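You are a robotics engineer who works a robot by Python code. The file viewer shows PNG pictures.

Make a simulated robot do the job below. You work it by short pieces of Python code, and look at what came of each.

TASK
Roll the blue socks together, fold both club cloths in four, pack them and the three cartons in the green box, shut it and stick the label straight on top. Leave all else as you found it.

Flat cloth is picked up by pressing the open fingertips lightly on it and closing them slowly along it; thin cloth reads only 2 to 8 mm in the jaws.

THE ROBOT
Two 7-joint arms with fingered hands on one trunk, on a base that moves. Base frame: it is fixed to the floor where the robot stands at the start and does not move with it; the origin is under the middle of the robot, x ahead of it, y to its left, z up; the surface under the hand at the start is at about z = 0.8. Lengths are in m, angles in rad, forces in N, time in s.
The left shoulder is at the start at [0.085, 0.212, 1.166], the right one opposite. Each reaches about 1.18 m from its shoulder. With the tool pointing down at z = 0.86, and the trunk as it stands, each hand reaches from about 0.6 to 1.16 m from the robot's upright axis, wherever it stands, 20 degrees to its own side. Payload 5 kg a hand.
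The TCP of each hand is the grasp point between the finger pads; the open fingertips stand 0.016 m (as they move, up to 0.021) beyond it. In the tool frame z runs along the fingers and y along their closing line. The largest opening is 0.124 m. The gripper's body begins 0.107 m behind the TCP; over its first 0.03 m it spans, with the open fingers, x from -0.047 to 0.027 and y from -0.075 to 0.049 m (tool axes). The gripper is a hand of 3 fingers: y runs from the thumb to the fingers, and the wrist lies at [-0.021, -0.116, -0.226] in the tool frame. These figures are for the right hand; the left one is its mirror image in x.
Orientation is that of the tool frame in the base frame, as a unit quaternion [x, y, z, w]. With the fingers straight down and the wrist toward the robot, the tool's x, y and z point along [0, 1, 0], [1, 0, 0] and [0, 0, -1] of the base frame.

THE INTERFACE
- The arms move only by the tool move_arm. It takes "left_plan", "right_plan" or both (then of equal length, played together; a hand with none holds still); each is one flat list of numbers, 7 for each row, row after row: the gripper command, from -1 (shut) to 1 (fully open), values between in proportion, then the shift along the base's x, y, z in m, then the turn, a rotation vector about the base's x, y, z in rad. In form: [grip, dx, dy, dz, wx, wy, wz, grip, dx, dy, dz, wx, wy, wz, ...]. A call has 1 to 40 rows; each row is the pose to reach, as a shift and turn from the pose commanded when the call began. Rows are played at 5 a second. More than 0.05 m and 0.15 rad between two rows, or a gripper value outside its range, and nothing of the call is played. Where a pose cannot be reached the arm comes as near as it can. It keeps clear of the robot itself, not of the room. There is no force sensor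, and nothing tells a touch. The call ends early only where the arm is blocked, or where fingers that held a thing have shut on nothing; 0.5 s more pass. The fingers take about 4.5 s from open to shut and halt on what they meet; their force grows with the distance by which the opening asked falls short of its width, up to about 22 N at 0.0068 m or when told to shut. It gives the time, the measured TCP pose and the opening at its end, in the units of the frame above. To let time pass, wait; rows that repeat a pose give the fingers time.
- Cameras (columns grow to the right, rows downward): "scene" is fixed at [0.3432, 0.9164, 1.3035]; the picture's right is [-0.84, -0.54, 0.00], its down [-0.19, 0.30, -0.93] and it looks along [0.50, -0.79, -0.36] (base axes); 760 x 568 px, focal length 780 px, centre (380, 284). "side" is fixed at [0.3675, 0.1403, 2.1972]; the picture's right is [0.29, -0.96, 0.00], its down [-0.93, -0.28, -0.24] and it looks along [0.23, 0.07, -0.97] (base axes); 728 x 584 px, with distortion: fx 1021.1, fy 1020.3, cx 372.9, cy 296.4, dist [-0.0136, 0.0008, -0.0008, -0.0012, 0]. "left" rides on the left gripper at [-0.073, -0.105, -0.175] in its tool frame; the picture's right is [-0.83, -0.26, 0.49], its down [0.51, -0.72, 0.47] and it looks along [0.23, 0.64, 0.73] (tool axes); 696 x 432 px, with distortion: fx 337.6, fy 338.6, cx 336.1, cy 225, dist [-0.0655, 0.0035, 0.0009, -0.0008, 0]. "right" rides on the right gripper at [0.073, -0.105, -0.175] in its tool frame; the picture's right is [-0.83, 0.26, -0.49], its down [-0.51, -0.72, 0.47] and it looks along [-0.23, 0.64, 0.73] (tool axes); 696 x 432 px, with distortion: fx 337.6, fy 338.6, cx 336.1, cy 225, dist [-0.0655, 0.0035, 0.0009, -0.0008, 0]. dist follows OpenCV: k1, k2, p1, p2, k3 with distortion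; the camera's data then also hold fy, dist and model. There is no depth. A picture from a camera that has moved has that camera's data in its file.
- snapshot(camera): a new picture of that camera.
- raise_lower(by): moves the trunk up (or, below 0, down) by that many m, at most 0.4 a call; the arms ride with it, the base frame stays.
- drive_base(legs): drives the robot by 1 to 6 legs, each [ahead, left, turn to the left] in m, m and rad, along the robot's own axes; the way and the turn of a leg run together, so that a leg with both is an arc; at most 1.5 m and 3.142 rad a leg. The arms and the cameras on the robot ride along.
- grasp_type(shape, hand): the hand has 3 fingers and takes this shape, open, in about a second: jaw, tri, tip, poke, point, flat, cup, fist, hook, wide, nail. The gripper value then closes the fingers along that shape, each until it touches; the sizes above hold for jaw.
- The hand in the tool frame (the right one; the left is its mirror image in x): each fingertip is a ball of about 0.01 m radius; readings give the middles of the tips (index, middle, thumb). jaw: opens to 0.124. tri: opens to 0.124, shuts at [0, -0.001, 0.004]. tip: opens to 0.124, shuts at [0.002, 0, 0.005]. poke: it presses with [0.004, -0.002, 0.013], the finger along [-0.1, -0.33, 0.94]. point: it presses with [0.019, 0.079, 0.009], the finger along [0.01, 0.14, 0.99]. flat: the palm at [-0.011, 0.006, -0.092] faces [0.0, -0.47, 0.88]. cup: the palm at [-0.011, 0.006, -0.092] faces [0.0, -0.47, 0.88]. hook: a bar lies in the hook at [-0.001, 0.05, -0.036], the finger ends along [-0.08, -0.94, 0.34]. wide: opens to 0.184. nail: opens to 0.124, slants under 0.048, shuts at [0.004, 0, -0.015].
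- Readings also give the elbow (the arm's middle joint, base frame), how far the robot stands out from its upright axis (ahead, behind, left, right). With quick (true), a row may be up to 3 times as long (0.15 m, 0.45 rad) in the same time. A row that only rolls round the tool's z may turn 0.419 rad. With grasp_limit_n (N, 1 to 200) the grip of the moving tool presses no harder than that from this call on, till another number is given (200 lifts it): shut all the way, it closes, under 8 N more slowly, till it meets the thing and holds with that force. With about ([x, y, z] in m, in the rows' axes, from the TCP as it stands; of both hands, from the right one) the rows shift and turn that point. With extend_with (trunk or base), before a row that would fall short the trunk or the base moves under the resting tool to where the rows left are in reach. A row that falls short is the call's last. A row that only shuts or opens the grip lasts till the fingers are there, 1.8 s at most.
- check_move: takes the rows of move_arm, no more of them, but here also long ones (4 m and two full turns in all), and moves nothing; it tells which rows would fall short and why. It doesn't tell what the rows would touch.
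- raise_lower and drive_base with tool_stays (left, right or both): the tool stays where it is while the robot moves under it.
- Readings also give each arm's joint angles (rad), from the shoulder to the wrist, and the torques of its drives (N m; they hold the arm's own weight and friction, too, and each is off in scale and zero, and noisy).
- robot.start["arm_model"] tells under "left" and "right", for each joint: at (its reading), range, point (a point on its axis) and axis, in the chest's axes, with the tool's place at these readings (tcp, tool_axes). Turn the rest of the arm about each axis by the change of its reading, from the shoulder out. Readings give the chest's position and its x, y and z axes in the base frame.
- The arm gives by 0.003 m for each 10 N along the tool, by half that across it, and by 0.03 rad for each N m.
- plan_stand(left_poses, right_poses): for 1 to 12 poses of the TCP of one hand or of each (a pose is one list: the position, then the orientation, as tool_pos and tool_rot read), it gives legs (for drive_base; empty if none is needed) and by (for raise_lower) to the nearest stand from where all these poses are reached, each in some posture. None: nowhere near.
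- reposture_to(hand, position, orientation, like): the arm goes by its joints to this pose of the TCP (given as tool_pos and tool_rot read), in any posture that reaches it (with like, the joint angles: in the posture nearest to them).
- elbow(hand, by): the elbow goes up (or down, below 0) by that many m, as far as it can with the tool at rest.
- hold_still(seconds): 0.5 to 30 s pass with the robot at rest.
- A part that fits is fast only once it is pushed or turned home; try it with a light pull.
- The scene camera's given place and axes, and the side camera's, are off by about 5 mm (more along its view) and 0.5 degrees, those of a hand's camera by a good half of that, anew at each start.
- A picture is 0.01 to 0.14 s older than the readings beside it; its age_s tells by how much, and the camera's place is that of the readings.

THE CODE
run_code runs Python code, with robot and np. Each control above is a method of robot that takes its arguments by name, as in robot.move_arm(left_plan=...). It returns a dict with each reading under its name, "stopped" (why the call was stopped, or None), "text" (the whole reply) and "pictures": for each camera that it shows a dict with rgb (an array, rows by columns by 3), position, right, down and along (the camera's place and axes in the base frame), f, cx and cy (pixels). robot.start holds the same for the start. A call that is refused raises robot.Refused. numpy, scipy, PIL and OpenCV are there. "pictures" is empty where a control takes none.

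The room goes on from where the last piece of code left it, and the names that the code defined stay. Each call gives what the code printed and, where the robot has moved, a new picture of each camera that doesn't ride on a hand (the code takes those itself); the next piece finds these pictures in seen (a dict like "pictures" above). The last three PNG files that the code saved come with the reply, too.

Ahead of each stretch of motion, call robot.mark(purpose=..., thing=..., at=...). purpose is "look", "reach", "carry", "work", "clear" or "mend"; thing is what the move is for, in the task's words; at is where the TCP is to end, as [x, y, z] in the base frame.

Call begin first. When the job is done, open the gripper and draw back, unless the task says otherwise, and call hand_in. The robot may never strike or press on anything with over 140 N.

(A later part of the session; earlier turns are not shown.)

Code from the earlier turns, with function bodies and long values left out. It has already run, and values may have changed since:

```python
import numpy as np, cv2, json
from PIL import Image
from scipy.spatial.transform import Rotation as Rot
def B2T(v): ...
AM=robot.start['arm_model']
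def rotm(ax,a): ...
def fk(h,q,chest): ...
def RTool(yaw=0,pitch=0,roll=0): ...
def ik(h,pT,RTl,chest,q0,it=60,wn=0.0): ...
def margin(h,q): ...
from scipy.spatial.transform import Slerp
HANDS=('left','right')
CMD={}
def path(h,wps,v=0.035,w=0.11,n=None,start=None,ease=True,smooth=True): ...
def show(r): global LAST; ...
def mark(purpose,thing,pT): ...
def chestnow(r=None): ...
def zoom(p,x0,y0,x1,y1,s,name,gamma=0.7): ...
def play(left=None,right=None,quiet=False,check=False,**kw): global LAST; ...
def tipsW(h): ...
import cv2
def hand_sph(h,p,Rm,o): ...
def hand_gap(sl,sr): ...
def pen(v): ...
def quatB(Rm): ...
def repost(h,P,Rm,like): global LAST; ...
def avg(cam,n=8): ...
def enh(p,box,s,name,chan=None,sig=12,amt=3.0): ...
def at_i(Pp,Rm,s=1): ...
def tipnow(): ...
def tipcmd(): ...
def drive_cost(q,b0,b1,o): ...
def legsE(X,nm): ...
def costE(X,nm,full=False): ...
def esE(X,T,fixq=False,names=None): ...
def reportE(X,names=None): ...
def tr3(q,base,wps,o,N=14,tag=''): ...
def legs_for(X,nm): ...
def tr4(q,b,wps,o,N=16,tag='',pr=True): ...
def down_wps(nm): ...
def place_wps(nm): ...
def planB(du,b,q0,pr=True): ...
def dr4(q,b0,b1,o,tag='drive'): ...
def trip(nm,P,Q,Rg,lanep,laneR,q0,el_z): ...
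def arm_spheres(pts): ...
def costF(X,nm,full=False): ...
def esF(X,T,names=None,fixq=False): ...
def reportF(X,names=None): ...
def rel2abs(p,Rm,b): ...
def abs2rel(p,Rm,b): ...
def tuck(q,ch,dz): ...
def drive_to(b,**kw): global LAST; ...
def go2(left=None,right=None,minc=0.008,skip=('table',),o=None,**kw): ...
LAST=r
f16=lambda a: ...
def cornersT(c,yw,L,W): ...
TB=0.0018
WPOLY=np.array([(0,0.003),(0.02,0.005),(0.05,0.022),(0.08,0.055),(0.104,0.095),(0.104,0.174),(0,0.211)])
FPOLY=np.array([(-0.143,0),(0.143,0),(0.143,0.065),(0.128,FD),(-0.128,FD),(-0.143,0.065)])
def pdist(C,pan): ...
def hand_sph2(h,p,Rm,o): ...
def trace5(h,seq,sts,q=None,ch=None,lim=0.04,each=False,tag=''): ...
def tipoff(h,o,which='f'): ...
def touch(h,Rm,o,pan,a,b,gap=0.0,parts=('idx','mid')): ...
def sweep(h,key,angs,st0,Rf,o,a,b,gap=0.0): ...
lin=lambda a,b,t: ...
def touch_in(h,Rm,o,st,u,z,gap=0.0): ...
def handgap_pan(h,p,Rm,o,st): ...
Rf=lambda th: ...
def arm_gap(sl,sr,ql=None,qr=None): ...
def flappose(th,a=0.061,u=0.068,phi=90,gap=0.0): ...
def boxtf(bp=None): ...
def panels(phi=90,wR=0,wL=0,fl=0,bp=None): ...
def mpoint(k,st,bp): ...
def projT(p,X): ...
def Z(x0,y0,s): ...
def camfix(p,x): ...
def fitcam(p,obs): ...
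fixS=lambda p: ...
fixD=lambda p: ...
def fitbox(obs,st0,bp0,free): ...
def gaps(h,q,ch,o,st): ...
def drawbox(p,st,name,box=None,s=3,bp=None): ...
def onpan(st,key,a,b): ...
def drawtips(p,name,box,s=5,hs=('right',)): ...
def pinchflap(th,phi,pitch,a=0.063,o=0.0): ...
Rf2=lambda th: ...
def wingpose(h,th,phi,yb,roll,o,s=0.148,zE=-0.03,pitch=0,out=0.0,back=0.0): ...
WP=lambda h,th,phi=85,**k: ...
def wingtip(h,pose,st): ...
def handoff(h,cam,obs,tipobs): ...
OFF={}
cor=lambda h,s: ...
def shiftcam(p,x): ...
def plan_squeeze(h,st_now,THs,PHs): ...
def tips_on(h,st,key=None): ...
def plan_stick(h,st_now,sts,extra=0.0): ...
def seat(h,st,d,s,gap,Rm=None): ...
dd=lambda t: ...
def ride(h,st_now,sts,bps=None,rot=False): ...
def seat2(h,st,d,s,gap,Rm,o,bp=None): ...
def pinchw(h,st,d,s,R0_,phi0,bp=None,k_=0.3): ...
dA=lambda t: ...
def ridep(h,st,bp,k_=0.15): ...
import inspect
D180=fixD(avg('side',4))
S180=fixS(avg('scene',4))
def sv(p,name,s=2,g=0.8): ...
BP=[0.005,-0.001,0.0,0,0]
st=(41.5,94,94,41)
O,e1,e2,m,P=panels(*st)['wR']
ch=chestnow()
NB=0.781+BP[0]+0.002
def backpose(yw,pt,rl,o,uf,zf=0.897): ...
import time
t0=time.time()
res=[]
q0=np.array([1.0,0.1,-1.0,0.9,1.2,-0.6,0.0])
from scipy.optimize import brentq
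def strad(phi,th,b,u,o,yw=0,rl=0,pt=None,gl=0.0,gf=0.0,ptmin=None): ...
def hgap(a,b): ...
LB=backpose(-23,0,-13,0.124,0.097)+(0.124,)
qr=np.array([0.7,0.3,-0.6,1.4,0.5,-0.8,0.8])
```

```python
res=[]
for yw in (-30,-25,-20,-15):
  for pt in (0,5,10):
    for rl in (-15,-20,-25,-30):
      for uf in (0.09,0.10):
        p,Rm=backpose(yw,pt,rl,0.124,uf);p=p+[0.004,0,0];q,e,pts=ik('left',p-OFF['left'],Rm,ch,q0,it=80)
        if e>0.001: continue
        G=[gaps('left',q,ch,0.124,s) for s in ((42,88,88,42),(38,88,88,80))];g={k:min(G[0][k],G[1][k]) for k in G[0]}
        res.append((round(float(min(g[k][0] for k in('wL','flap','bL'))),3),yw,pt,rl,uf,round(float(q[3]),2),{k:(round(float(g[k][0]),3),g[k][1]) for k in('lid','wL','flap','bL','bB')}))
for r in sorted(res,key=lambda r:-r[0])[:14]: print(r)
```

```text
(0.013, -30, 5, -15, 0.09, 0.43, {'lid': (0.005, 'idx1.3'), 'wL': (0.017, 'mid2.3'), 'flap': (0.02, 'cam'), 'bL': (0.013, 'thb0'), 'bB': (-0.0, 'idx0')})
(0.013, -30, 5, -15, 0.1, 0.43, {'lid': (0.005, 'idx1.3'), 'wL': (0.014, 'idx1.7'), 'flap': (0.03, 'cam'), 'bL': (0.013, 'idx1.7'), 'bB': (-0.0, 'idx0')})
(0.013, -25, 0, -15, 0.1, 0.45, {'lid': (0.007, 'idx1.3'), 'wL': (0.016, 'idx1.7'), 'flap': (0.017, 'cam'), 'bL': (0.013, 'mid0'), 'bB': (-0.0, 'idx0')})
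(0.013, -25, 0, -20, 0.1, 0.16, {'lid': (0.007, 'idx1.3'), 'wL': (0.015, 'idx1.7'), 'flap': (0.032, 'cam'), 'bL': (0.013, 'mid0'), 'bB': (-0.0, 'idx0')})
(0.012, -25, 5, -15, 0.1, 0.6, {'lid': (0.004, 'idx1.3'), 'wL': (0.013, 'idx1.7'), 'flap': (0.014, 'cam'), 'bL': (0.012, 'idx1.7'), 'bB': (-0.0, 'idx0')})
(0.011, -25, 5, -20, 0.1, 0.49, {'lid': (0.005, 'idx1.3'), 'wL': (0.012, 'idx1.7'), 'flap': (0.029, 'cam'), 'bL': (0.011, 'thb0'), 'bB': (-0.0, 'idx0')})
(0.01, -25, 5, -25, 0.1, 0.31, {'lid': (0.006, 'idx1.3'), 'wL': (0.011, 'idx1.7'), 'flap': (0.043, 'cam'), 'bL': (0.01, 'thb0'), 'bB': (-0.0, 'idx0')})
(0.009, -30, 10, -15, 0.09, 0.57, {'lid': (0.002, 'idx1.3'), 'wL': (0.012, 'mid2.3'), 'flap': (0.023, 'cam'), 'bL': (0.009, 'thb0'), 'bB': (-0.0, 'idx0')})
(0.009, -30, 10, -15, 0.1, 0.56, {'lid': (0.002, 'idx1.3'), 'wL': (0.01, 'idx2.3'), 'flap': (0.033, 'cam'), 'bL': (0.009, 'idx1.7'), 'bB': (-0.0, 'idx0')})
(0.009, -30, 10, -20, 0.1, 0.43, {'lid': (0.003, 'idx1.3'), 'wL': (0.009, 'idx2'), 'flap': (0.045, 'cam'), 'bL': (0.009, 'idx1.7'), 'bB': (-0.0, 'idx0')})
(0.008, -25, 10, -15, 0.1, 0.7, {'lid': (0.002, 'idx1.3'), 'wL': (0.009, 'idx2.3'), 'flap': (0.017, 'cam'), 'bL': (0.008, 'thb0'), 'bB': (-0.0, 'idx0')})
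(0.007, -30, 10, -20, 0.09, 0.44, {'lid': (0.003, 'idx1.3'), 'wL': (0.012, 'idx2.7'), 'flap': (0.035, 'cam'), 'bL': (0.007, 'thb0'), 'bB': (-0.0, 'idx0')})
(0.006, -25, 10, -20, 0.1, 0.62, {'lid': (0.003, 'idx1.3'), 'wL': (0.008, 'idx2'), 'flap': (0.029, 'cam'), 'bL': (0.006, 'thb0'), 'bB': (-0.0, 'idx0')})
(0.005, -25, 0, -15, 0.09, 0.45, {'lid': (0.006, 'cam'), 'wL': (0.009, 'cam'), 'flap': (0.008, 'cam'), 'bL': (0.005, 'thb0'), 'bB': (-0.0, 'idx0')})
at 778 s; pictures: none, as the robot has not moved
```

```python
st=(41.5,90,94,41)
UP=0.068;OS=0.065;YW,RL=-5,12
G0,_,g=strad(41.5,43,0.064,UP,OS,YW,RL,pt=14);print(np.round(G0[0],3),g)
pR,RR,_=CMD['right']
w=[(pR+[-0.03,-0.002,0.004],RR,0.028),(pR+[-0.075,-0.004,0.018],RR,0.028),([0.497,-0.15,1.05],slerpR(RR,G0[1],0.3) if 'slerpR' in globals() else Slerp([0,1],Rot.from_matrix([RR,G0[1]]))(0.3).as_matrix(),OS),
   ([0.53,-0.08,1.125],Slerp([0,1],Rot.from_matrix([RR,G0[1]]))(0.65).as_matrix(),OS),(G0[0]+[-0.005,-0.02,0.035],G0[1],OS),(G0[0]+[0,0,0.014],G0[1],OS)]
sR=[(pR,RR,0.028)]+path('right',w,v=0.03,w=0.11,start=[pR,RR,0.028]);print(len(sR))
qe=trace5('right',sR,st,each=True,lim=0.03)
print(arm_gap([tuple(CMD['left'])]*len(sR),sR))
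play(right=sR,check=True)
```

```text
[0.599 0.061 1.089] 0.020816734207560774
21
      [42. 90. 94. 41.] [ 0.605 -0.16   0.961] {'wR': (-0.001, 'idx0'), 'bR': (0.013, 'mid0')}
      [42. 90. 94. 41.] [ 0.588 -0.161  0.963] {'wR': (0.0, 'idx0'), 'bF': (0.025, 'mid0.3'), 'bR': (0.015, 'mid0')}
      [42. 90. 94. 41.] [ 0.57  -0.162  0.966] {'wR': (0.004, 'idx0'), 'bF': (0.02, 'mid0'), 'bR': (0.018, 'mid0')}
      [42. 90. 94. 41.] [ 0.546 -0.163  0.972] {'wR': (0.024, 'idx0'), 'bF': (0.024, 'mid0'), 'bR': (0.024, 'mid0')}
      [42. 90. 94. 41.] [ 0.528 -0.164  0.98 ] {}
      [42. 90. 94. 41.] [ 0.517 -0.163  0.992] {}
      [42. 90. 94. 41.] [ 0.508 -0.16   1.009] {}
      [42. 90. 94. 41.] [ 0.5   -0.156  1.028] {}
      [42. 90. 94. 41.] [ 0.497 -0.151  1.047] {'flap': (0.019, 'idx0'), 'wall': (0.018, 'arm')}
      [42. 90. 94. 41.] [ 0.499 -0.143  1.066] {'flap': (0.013, 'idx0'), 'wall': (0.005, 'arm')}
      [42. 90. 94. 41.] [ 0.505 -0.13   1.088] {'flap': (0.016, 'mid0'), 'wall': (0.0, 'arm')}
      [42. 90. 94. 41.] [ 0.513 -0.113  1.108] {'flap': (0.029, 'mid0'), 'wall': (0.004, 'arm')}
      [42. 90. 94. 41.] [ 0.523 -0.094  1.122] {'wall': (0.012, 'arm')}
      [42. 90. 94. 41.] [ 0.533 -0.075  1.125] {'wall': (0.024, 'arm')}
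      [42. 90. 94. 41.] [ 0.545 -0.052  1.125] {}
      [42. 90. 94. 41.] [ 0.56  -0.027  1.125] {}
      [42. 90. 94. 41.] [ 0.574 -0.003  1.125] {}
      [42. 90. 94. 41.] [0.585 0.019 1.124] {}
      [42. 90. 94. 41.] [0.593 0.037 1.124] {}
      [42. 90. 94. 41.] [0.597 0.051 1.118] {'flap': (0.027, 'thb0')}
      [42. 90. 94. 41.] [0.599 0.061 1.103] {'flap': (0.012, 'thb0')}
   right [ 0.95  0.52 -0.78  1.88  0.24 -1.51  1.16] elb [ 0.23 -0.34  1.1 ] err 0.0003 marg 0.22 q6 -1.08 dq 0.11 {'wR': (-0.001, 'idx0'), 'flap': (0.012, 'thb0'), 'wall': (0.0, 'arm'), 'bF': (0.02, 'mid0'), 'bR': (0.013, 'mid0')}
0.04
every row is in reach
right fingertips at the last pose, as now bent (base frame): [[0.57, 0.238, 1.104], [0.57, 0.214, 1.099], [0.55, 0.227, 1.101]]
at 778 s; pictures: scene, side
```

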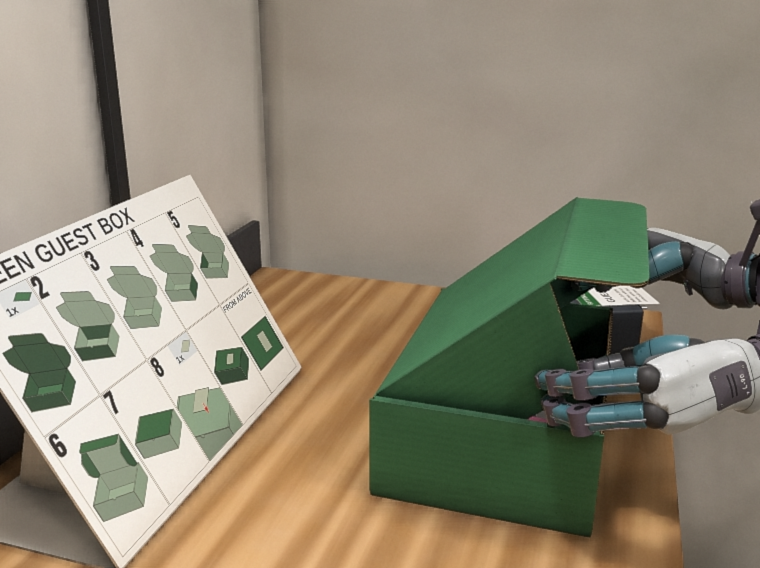

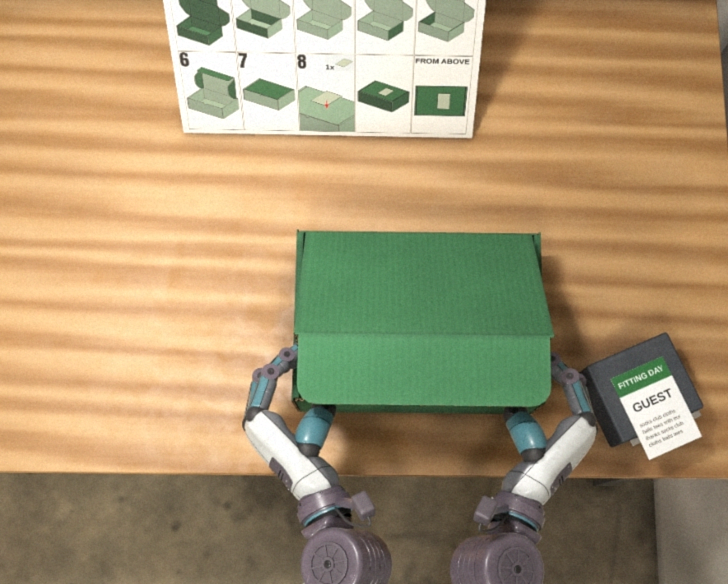

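```python
sl=lambda A,B,t:Slerp([0,1],Rot.from_matrix([A,B]))(t).as_matrix()
print(np.round(B2T(LAST['right_elbow']),3))
def mk(t1,t2,t3,u1,u2,dyaw=0):
    Y=rotm([0,0,1],np.radians(dyaw))
    w=[(pR+[-0.03,-0.002,0.004],RR,0.028),(pR+[-0.075,-0.002,0.018],RR,0.028),([0.497,u1,1.055],Y@sl(RR,G0[1],t1),OS),
       ([0.535,u2,1.125],Y@sl(RR,G0[1],t2),OS),(G0[0]+[-0.008,-0.025,0.035],sl(RR,G0[1],t3),OS),(G0[0]+[0,0,0.014],G0[1],OS)]
    return [(pR,RR,0.028)]+path('right',w,v=0.03,w=0.11,start=[pR,RR,0.028])
for a in [(0,0.2,0.8,-0.15,-0.08),(0,0.3,0.9,-0.15,-0.07),(0.1,0.4,0.9,-0.15,-0.07),(0.05,0.3,0.9,-0.16,-0.09,-8),(0.0,0.15,0.7,-0.16,-0.1)]:
    s=mk(*a);print(a,len(s),arm_gap([tuple(CMD['left'])]*len(s),s));trace5('right',s,st,lim=0.06)
```

```text
[-0.009 -0.346  0.939]
(0, 0.2, 0.8, -0.15, -0.08) 24 0.04
   right [ 0.91  0.48 -0.72  1.89  0.21 -1.52  1.11] elb [ 0.23 -0.33  1.09] err 0.0003 marg 0.26 q6 -1.08 dq 0.11 {'lid': (0.033, 'mid0'), 'wR': (-0.001, 'idx0'), 'flap': (0.012, 'thb0'), 'disp': (0.059, 'mid1.7'), 'bF': (0.02, 'mid0'), 'bR': (0.013, 'mid0')}
(0, 0.3, 0.9, -0.15, -0.07) 23 0.04
   right [ 0.92  0.49 -0.73  1.88  0.21 -1.52  1.12] elb [ 0.23 -0.33  1.09] err 0.0003 marg 0.26 q6 -1.08 dq 0.13 {'lid': (0.033, 'mid0'), 'wR': (-0.001, 'idx0'), 'flap': (0.012, 'thb0'), 'disp': (0.059, 'mid1.7'), 'bF': (0.02, 'mid0'), 'bR': (0.013, 'mid0')}
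(0.1, 0.4, 0.9, -0.15, -0.07) 22 0.04
   right [ 0.93  0.49 -0.74  1.88  0.22 -1.52  1.13] elb [ 0.23 -0.33  1.09] err 0.0003 marg 0.24 q6 -1.08 dq 0.12 {'lid': (0.033, 'mid0'), 'wR': (-0.001, 'idx0'), 'flap': (0.012, 'thb0'), 'disp': (0.059, 'mid1.7'), 'bF': (0.02, 'mid0'), 'bR': (0.013, 'mid0')}
(0.05, 0.3, 0.9, -0.16, -0.09, -8) 24 0.04
   right [ 0.89  0.45 -0.68  1.88  0.18 -1.53  1.07] elb [ 0.22 -0.31  1.07] err 0.0003 marg 0.27 q6 -1.08 dq 0.13 {'lid': (0.033, 'mid0'), 'wR': (-0.001, 'idx0'), 'flap': (0.012, 'thb0'), 'disp': (0.059, 'mid1.7'), 'bF': (0.02, 'mid0'), 'bR': (0.013, 'mid0')}
(0.0, 0.15, 0.7, -0.16, -0.1) 25 0.04
   right [ 0.92  0.48 -0.72  1.89  0.21 -1.52  1.12] elb [ 0.23 -0.33  1.09] err 0.0003 marg 0.26 q6 -1.08 dq 0.1 {'lid': (0.033, 'mid0'), 'wR': (-0.001, 'idx0'), 'flap': (0.012, 'thb0'), 'disp': (0.059, 'mid1.7'), 'bF': (0.02, 'mid0'), 'bR': (0.013, 'mid0')}
at 778 s; pictures: none, as the robot has not moved
```

```python
sR=mk(0,0.2,0.8,-0.15,-0.08)
for i,x in enumerate(sR[:8]): print(i,np.round(x[0],3),x[2])
mark('clear','right lid wing of the green box',sR[4][0])
r=play(right=sR[:5])
D181=fixD(avg('side',3));S181=fixS(avg('scene',3));R181=avg('right',3)
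drawbox(S181,st,'a.png',(340,170,760,568),3);drawbox(D181,st,'b.png',(230,200,728,500),3);sv(R181,'c.png',2,0.6)
```

```text
0 [ 0.605 -0.16   0.961] 0.028
1 [ 0.588 -0.161  0.963] 0.028
2 [ 0.57  -0.162  0.966] 0.028
3 [ 0.548 -0.162  0.971] 0.028
4 [ 0.529 -0.162  0.979] 0.065
5 [ 0.515 -0.16   0.997] 0.065
6 [ 0.503 -0.157  1.024] 0.065
7 [ 0.497 -0.151  1.051] 0.065
stopped: None clock 780.6
left [0.6052 0.1056 0.9508] ypr [ 67.8   6.  -72.1] err mm [0.2 0.6 0.7] open 0.009 elbow [-0.025  0.264  0.933] 
   q [0.469, 0.052, -0.681, 1.566, -0.885, -1.004, 2.496] tq [24.72, -2.81, 0.49, 12.28, -1.16, 1.48, -0.54]
right [ 0.5286 -0.1616  0.9803] ypr [-67.2   6.5  71.9] err mm [-0.5 -0.1  0.8] open 0.0558 elbow [-0.064 -0.374  0.938] 
   q [0.124, 0.443, -0.335, 2.033, -0.757, -1.164, 2.51] tq [16.27, 10.49, 4.66, 18.18, -1.83, 0.44, -0.8]
at 781 s; pictures: scene, side, a.png, b.png, c.png
```

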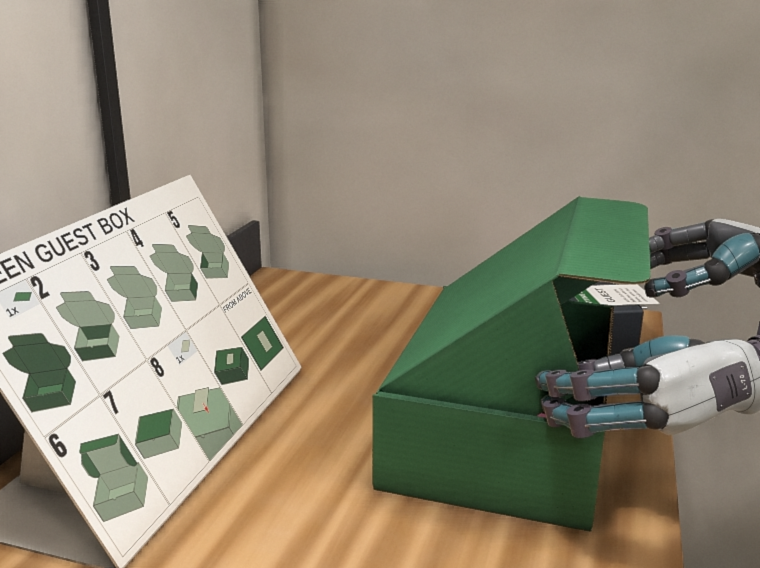

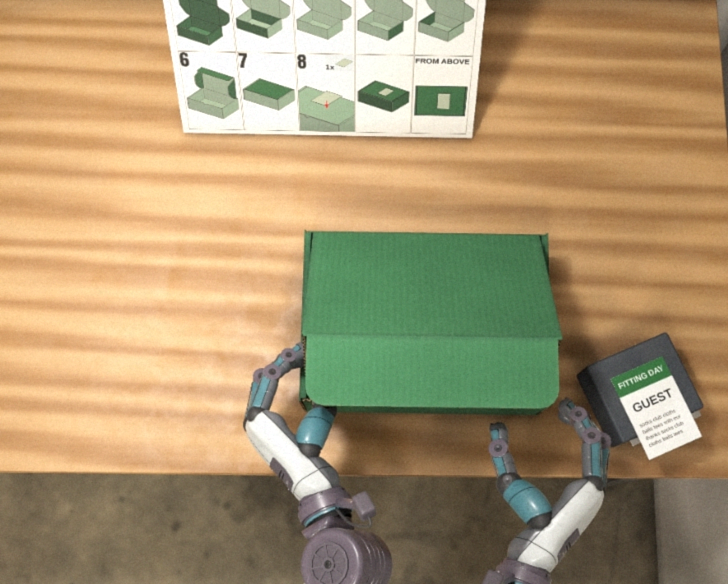

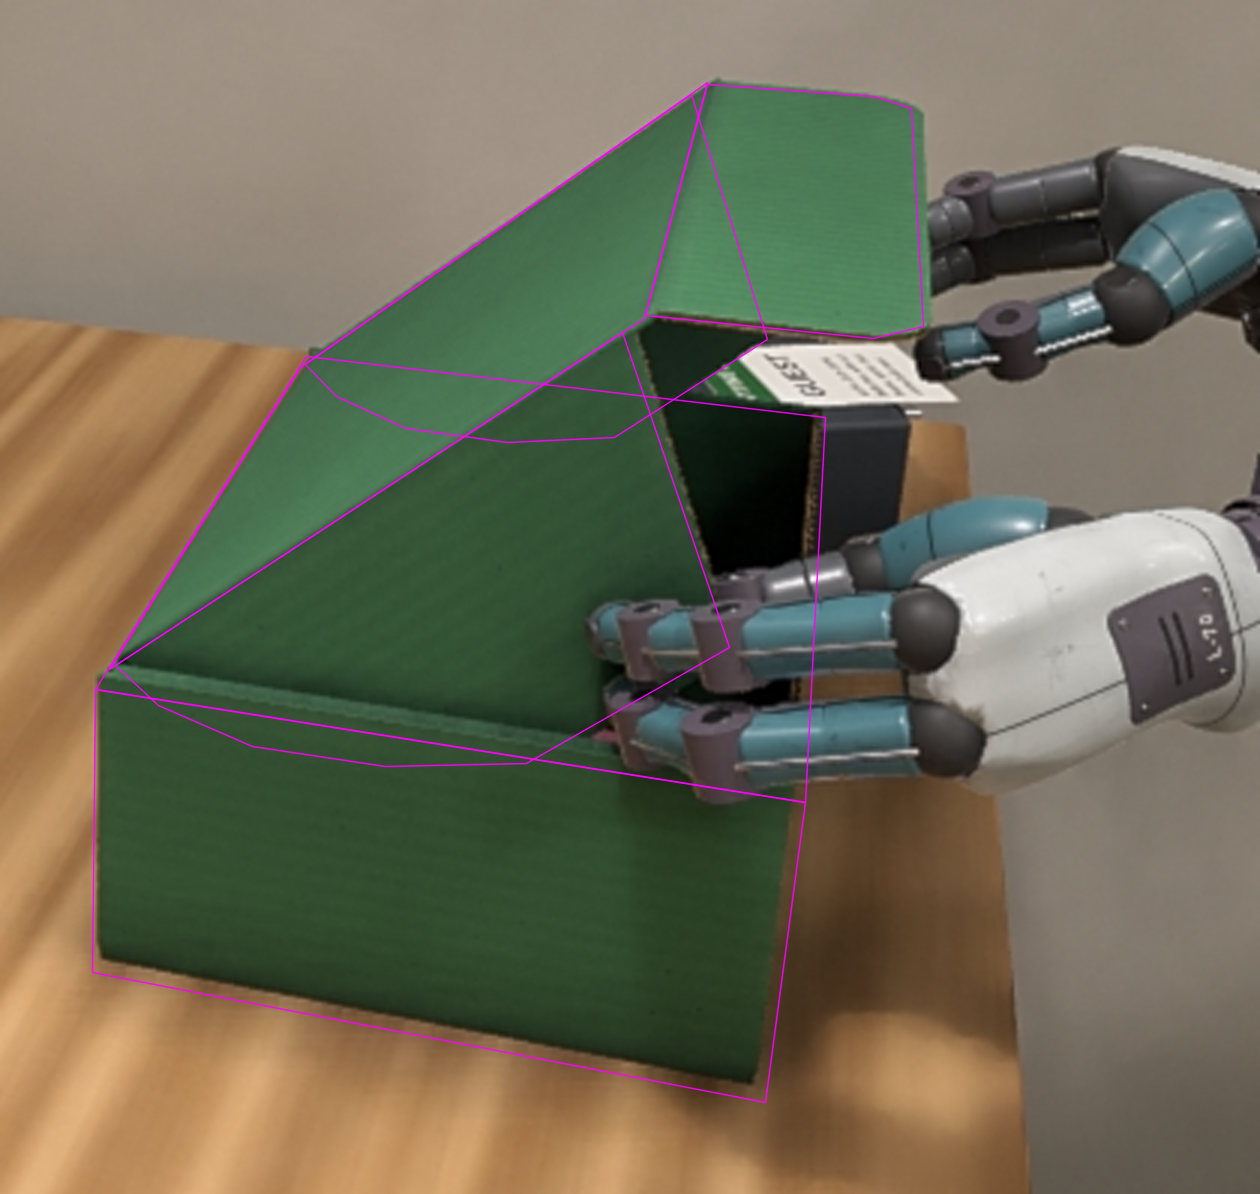

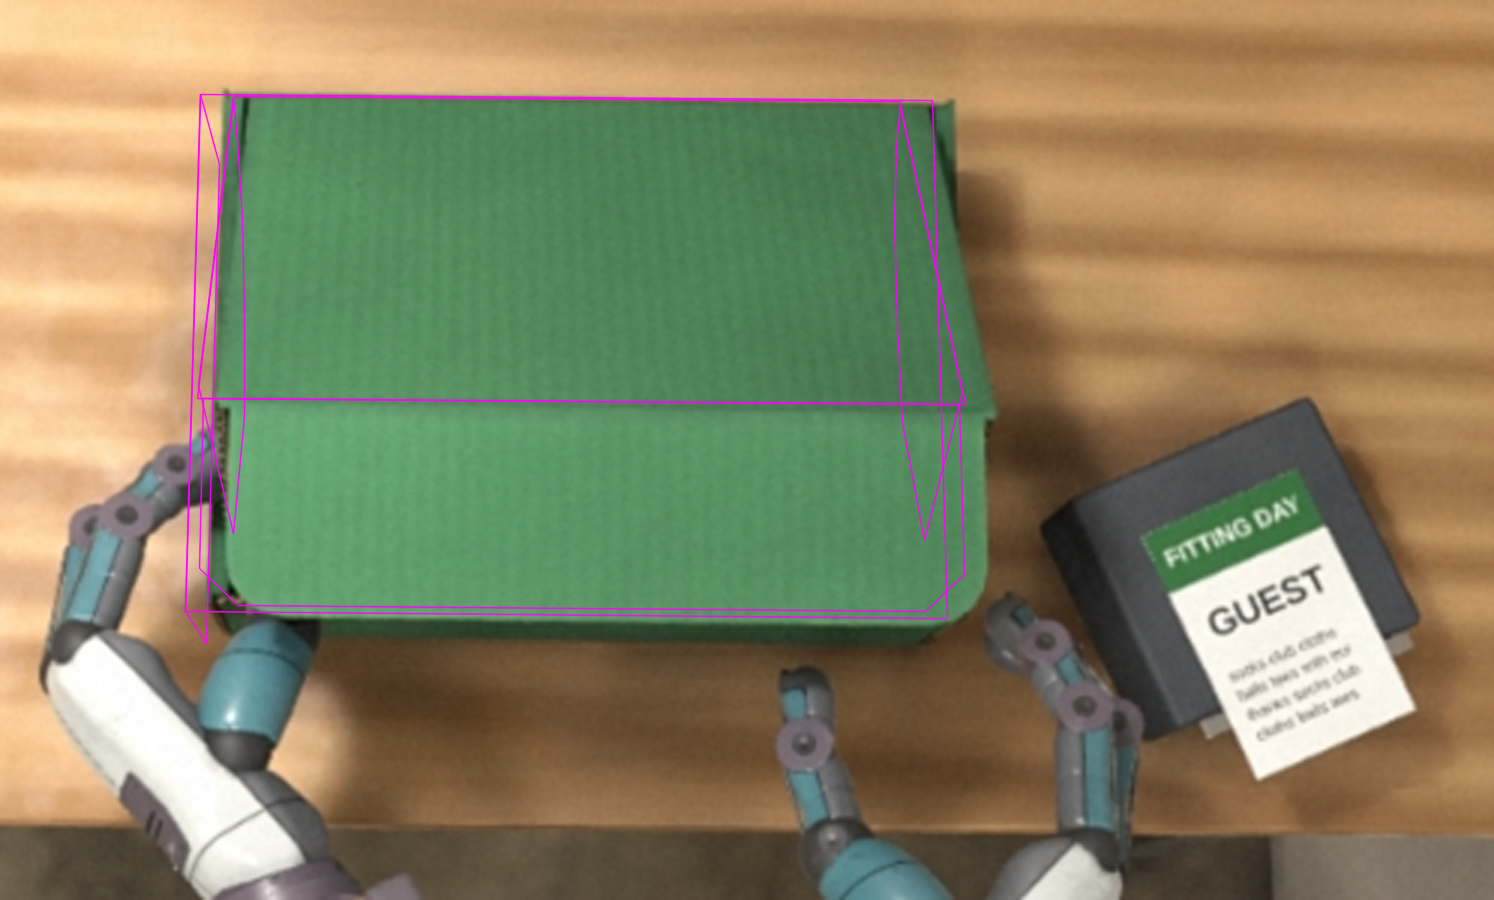

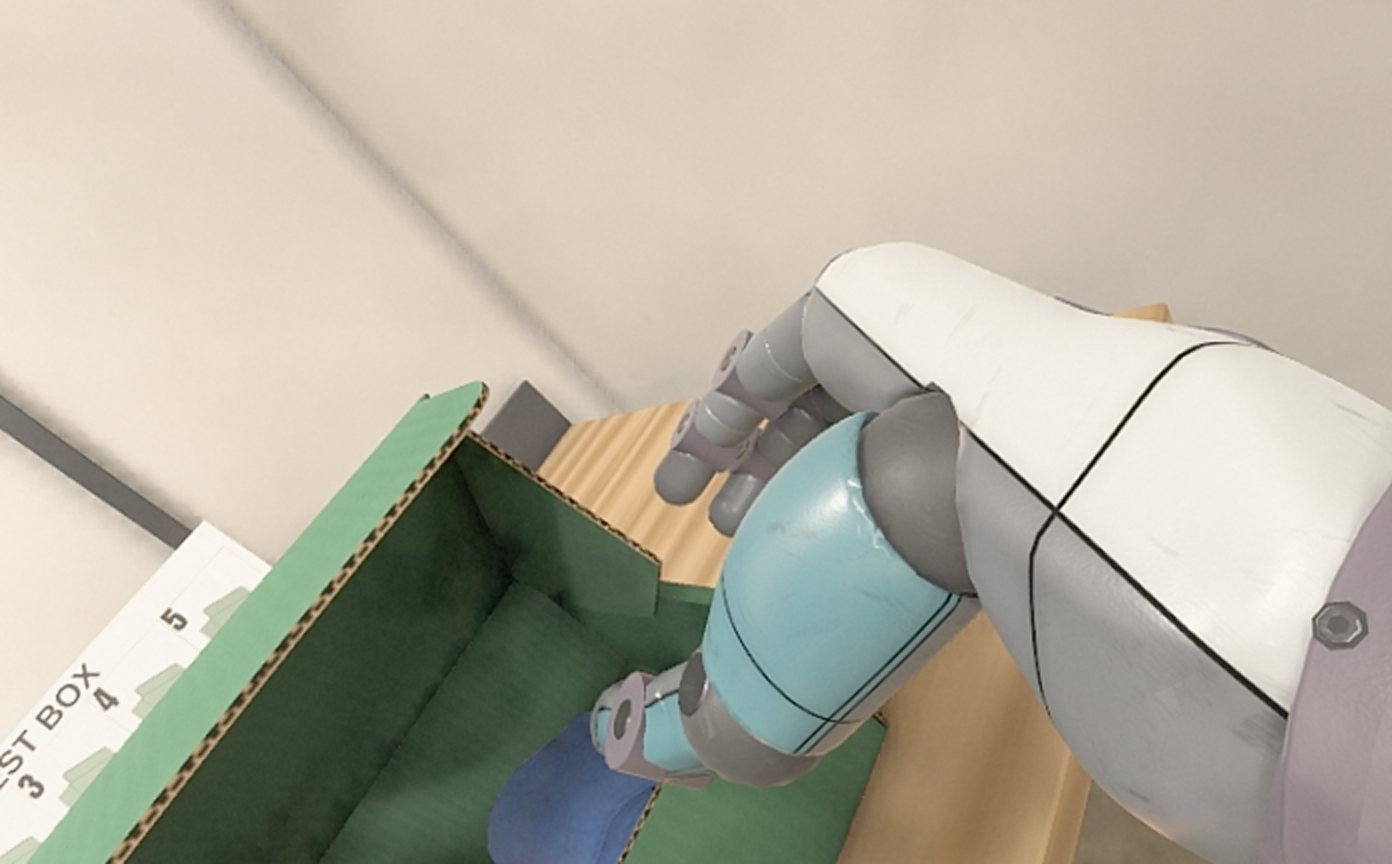

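```python
BP=[0.004,-0.0105,-0.2,0,0];st=(41.0,88,90,41)
drawbox(S181,st,'a.png',(340,170,760,568),2);drawbox(D181,st,'b.png',(230,200,728,500),3)
UP=0.058
G0,_,g=strad(41.0,41,0.064,UP,OS,YW,RL,pt=14);print(np.round(G0[0],3),g)
w=[([0.495,-0.155,1.055],RR,OS),([0.535,-0.085,1.125],sl(RR,G0[1],0.2),OS),(G0[0]+[-0.008,-0.025,0.035],sl(RR,G0[1],0.8),OS),(G0[0]+[0,0,0.012],G0[1],OS)]
s=path('right',w,v=0.035,w=0.12);print(len(s),arm_gap([tuple(CMD['left'])]*len(s),s));trace5('right',s,st,lim=0.06)
mark('reach','front flap of the green box',s[-1][0])
r=play(right=s)
D182=fixD(avg('side',3));S182=fixS(avg('scene',3));R182=avg('right',3)
drawbox(S182,st,'a.png',(340,100,760,568),2);drawbox(D182,st,'b.png',(230,200,728,584),3);sv(R182,'c.png',2,0.6)
```

```text
[0.598 0.052 1.089] 0.022373139659559674
18 0.068
   right [ 0.91  0.51 -0.72  1.9   0.22 -1.52  1.12] elb [ 0.22 -0.34  1.09] err 0.0 marg 0.26 q6 -1.2 dq 0.11 {'lid': (0.033, 'mid0'), 'wR': (0.054, 'mid0'), 'flap': (0.012, 'thb0'), 'bF': (0.058, 'mid0'), 'bR': (0.058, 'mid0')}
stopped: None clock 784.7
left [0.6051 0.1055 0.9502] ypr [ 67.8   6.  -72.1] err mm [0.1 0.5 0.1] open 0.0087 elbow [-0.025  0.263  0.932] 
   q [0.471, 0.052, -0.681, 1.567, -0.885, -1.005, 2.494] tq [26.96, -3.1, 0.81, 13.35, -1.38, 1.43, -0.5]
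right [0.5979 0.0517 1.1014] ypr [-5.  14.3 11.7] err mm [0.3 0.  0. ] open 0.0633 elbow [ 0.225 -0.336  1.086] 
   q [0.909, 0.504, -0.717, 1.901, 0.216, -1.518, 1.115] tq [35.9, 4.82, 10.93, 12.99, -1.33, 0.72, -0.61]
at 785 s; pictures: scene, side, a.png, b.png, c.png
```

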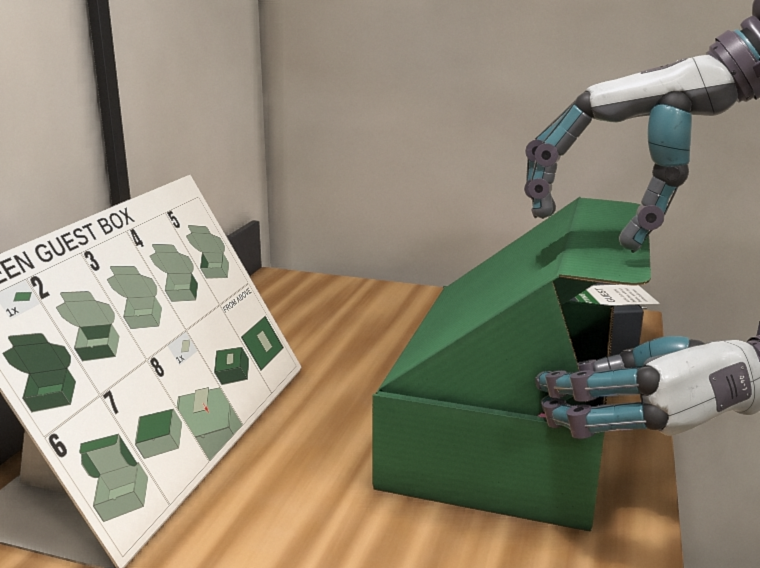

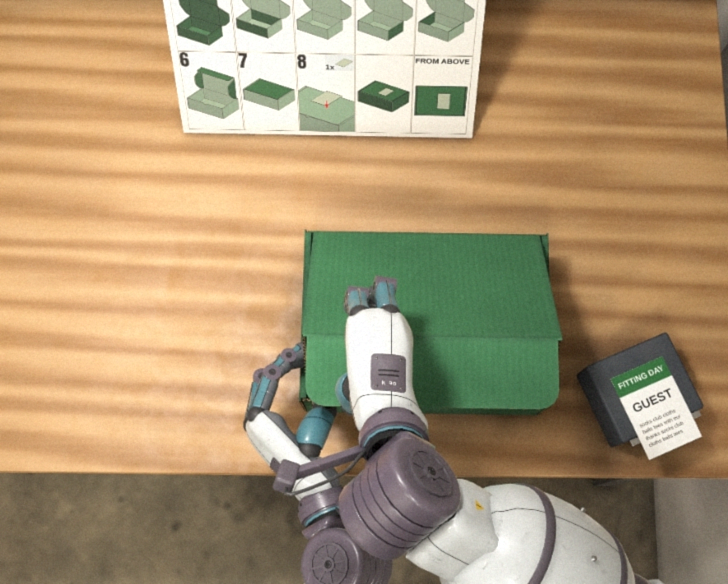

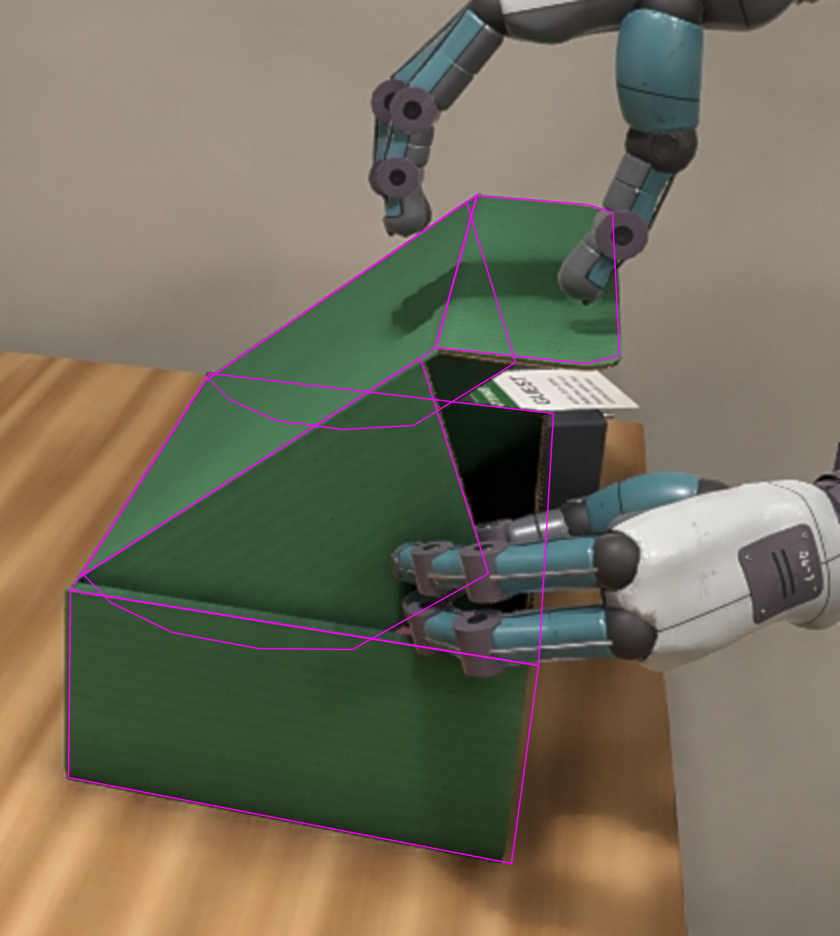

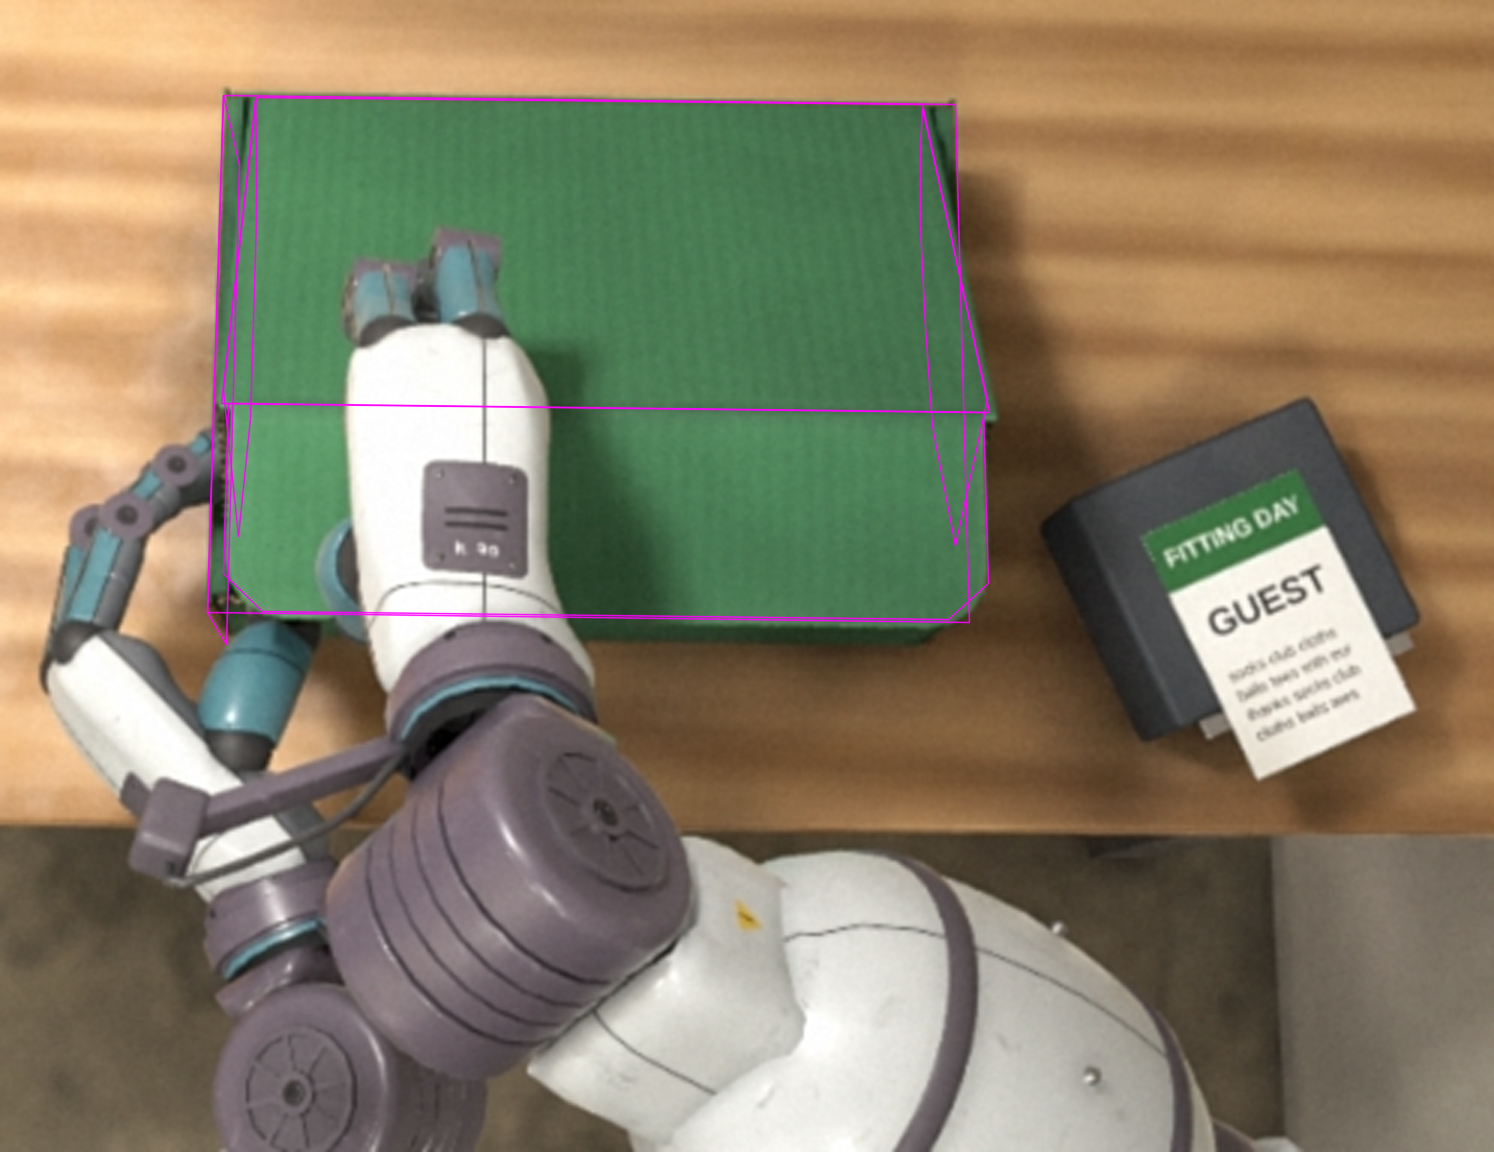

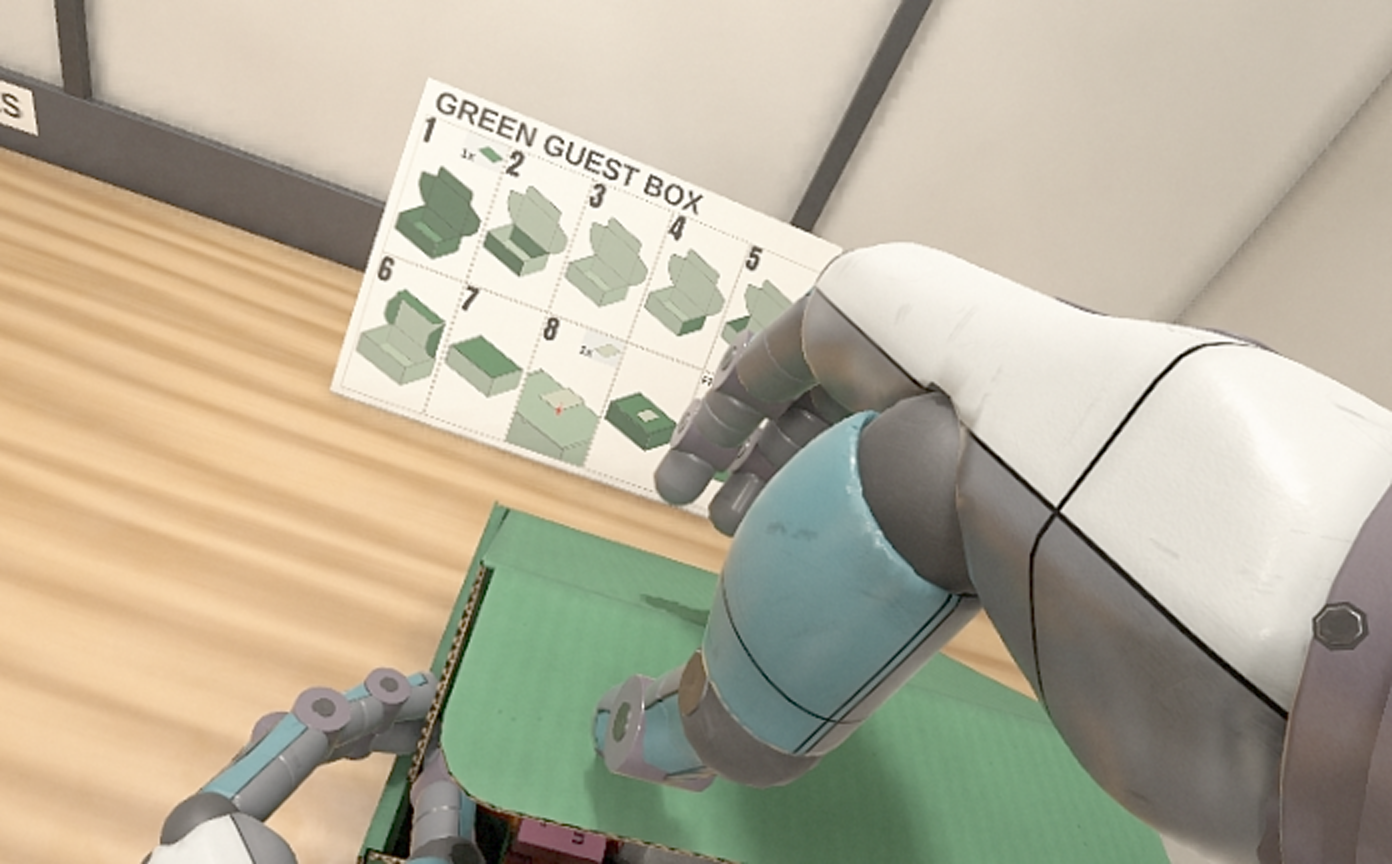

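```python
print([np.round(projT(S182,t),1) for t in tipsW('right')]);drawtips.__doc__;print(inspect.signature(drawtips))
zoom(S182,500,150,700,290,5,'a.png',0.8)
im=cv2.imread('a.png')
for t in tipsW('right'):
    uv=(projT(S182,t)-[500,150]+0.5)*5;rad=0.0105*780/np.linalg.norm(t-B2T(S182['position']))*5;cv2.circle(im,tuple(int(x) for x in uv),int(rad),(255,0,255),1)
cv2.imwrite('a.png',im);Image.open('a.png').save('a.png')
NB=0.781+BP[0]+0.002
pL,RL0,_=CMD['left']
for cand in [(-25,6,-16,0.088),(-27,7,-16,0.087),(-24,6,-15,0.088)]:
    pB,RB=backpose(*cand[:3],0.124,cand[3]);pB=pB+[0.004,0,0]
    q,e,pts=ik('left',pB+[0.008,0.004,0.05]-OFF['left'],RB,ch,q0,it=80);print(cand,np.round(q,2),round(e,4))
    q,e,pts=ik('left',pB-OFF['left'],RB,ch,q0,it=80);g=gaps('left',q,ch,0.124,st);print('  ',np.round(pB,3),np.round(q,2),round(e,4))
    q,e,pts=ik('left',pB,RB,ch,q0,it=80);g=gaps('left',q,ch,0.124,st);print('  ',{k:(round(float(v),3),l) for k,(v,l) in g.items() if v<0.04})
pB,RB=backpose(-25,6,-16,0.124,0.088);pB=pB+[0.004,0,0]
w=[(pL+[-0.03,0.002,0.004],RL0,0.028),(pL+[-0.062,0.012,0.012],RL0,0.028),([0.535,0.19,0.985],sl(RL0,RB,0.12),0.08),([0.60,0.245,1.0],sl(RL0,RB,0.55),0.124),
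   ([0.705,0.215,0.975],RB,0.124),(pB+[0.008,0.025,0.045],RB,0.124),(pB+[0.008,0.008,0.02],RB,0.124)]
sL=[(pL,RL0,0.028)]+path('left',w,v=0.033,w=0.12,start=[pL,RL0,0.028]);print(len(sL))
trace5('left',sL,st,each=True,lim=0.035);print(arm_gap(sL,[G0]*len(sL)))
```

```text
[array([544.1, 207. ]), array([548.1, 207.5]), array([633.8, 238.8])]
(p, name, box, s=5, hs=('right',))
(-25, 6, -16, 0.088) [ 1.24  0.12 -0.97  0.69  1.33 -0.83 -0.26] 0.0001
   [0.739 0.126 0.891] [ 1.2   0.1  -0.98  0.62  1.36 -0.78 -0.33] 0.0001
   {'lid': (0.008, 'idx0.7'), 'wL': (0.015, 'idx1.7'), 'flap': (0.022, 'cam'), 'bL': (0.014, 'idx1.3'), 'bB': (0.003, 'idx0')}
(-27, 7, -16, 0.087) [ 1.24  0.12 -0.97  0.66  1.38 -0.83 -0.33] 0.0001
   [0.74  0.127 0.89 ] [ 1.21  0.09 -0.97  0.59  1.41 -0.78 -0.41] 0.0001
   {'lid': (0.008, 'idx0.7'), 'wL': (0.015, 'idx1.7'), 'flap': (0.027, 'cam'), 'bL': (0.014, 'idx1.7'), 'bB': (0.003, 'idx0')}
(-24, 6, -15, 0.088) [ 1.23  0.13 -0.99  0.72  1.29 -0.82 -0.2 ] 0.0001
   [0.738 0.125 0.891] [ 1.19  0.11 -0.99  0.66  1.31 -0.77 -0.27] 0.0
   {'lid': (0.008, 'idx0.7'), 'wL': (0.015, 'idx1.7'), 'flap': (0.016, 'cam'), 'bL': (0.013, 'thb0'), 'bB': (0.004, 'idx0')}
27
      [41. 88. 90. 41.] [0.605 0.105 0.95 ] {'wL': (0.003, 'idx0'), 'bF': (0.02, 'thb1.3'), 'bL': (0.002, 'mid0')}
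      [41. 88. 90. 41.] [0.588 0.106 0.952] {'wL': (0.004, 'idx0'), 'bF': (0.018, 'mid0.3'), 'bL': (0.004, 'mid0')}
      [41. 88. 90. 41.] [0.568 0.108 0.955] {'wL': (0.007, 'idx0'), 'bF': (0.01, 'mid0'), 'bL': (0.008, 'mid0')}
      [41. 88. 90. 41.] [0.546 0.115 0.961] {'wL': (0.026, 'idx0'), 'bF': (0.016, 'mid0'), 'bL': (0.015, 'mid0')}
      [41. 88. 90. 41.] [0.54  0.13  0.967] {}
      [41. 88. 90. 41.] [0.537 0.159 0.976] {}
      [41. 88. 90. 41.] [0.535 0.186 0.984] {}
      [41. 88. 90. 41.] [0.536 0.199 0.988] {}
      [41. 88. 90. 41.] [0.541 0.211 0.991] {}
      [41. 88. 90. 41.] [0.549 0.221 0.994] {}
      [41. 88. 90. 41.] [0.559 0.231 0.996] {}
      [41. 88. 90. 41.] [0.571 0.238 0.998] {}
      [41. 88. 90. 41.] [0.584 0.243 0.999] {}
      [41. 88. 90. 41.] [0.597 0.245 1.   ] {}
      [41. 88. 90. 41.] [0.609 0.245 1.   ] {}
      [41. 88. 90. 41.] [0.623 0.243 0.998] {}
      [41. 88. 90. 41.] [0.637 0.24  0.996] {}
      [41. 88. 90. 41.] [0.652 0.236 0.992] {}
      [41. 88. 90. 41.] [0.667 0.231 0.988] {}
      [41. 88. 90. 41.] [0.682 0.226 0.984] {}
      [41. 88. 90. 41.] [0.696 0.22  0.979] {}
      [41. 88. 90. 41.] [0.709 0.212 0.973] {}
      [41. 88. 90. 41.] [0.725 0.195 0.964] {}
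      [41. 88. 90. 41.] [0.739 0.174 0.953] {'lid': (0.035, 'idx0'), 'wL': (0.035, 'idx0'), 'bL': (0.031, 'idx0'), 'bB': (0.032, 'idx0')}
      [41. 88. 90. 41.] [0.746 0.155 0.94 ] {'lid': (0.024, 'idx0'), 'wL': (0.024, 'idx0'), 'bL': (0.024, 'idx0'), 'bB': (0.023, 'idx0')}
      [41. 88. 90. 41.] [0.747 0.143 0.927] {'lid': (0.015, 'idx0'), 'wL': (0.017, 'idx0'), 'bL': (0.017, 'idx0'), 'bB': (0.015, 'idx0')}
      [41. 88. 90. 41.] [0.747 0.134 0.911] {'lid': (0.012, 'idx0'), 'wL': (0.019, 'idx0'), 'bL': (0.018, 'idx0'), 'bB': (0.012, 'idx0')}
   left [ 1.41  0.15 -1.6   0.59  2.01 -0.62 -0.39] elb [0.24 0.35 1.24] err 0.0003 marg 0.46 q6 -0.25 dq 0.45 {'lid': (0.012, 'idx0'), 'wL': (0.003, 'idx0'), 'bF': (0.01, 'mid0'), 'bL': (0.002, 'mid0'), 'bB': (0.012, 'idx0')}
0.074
at 785 s; pictures: a.png
```

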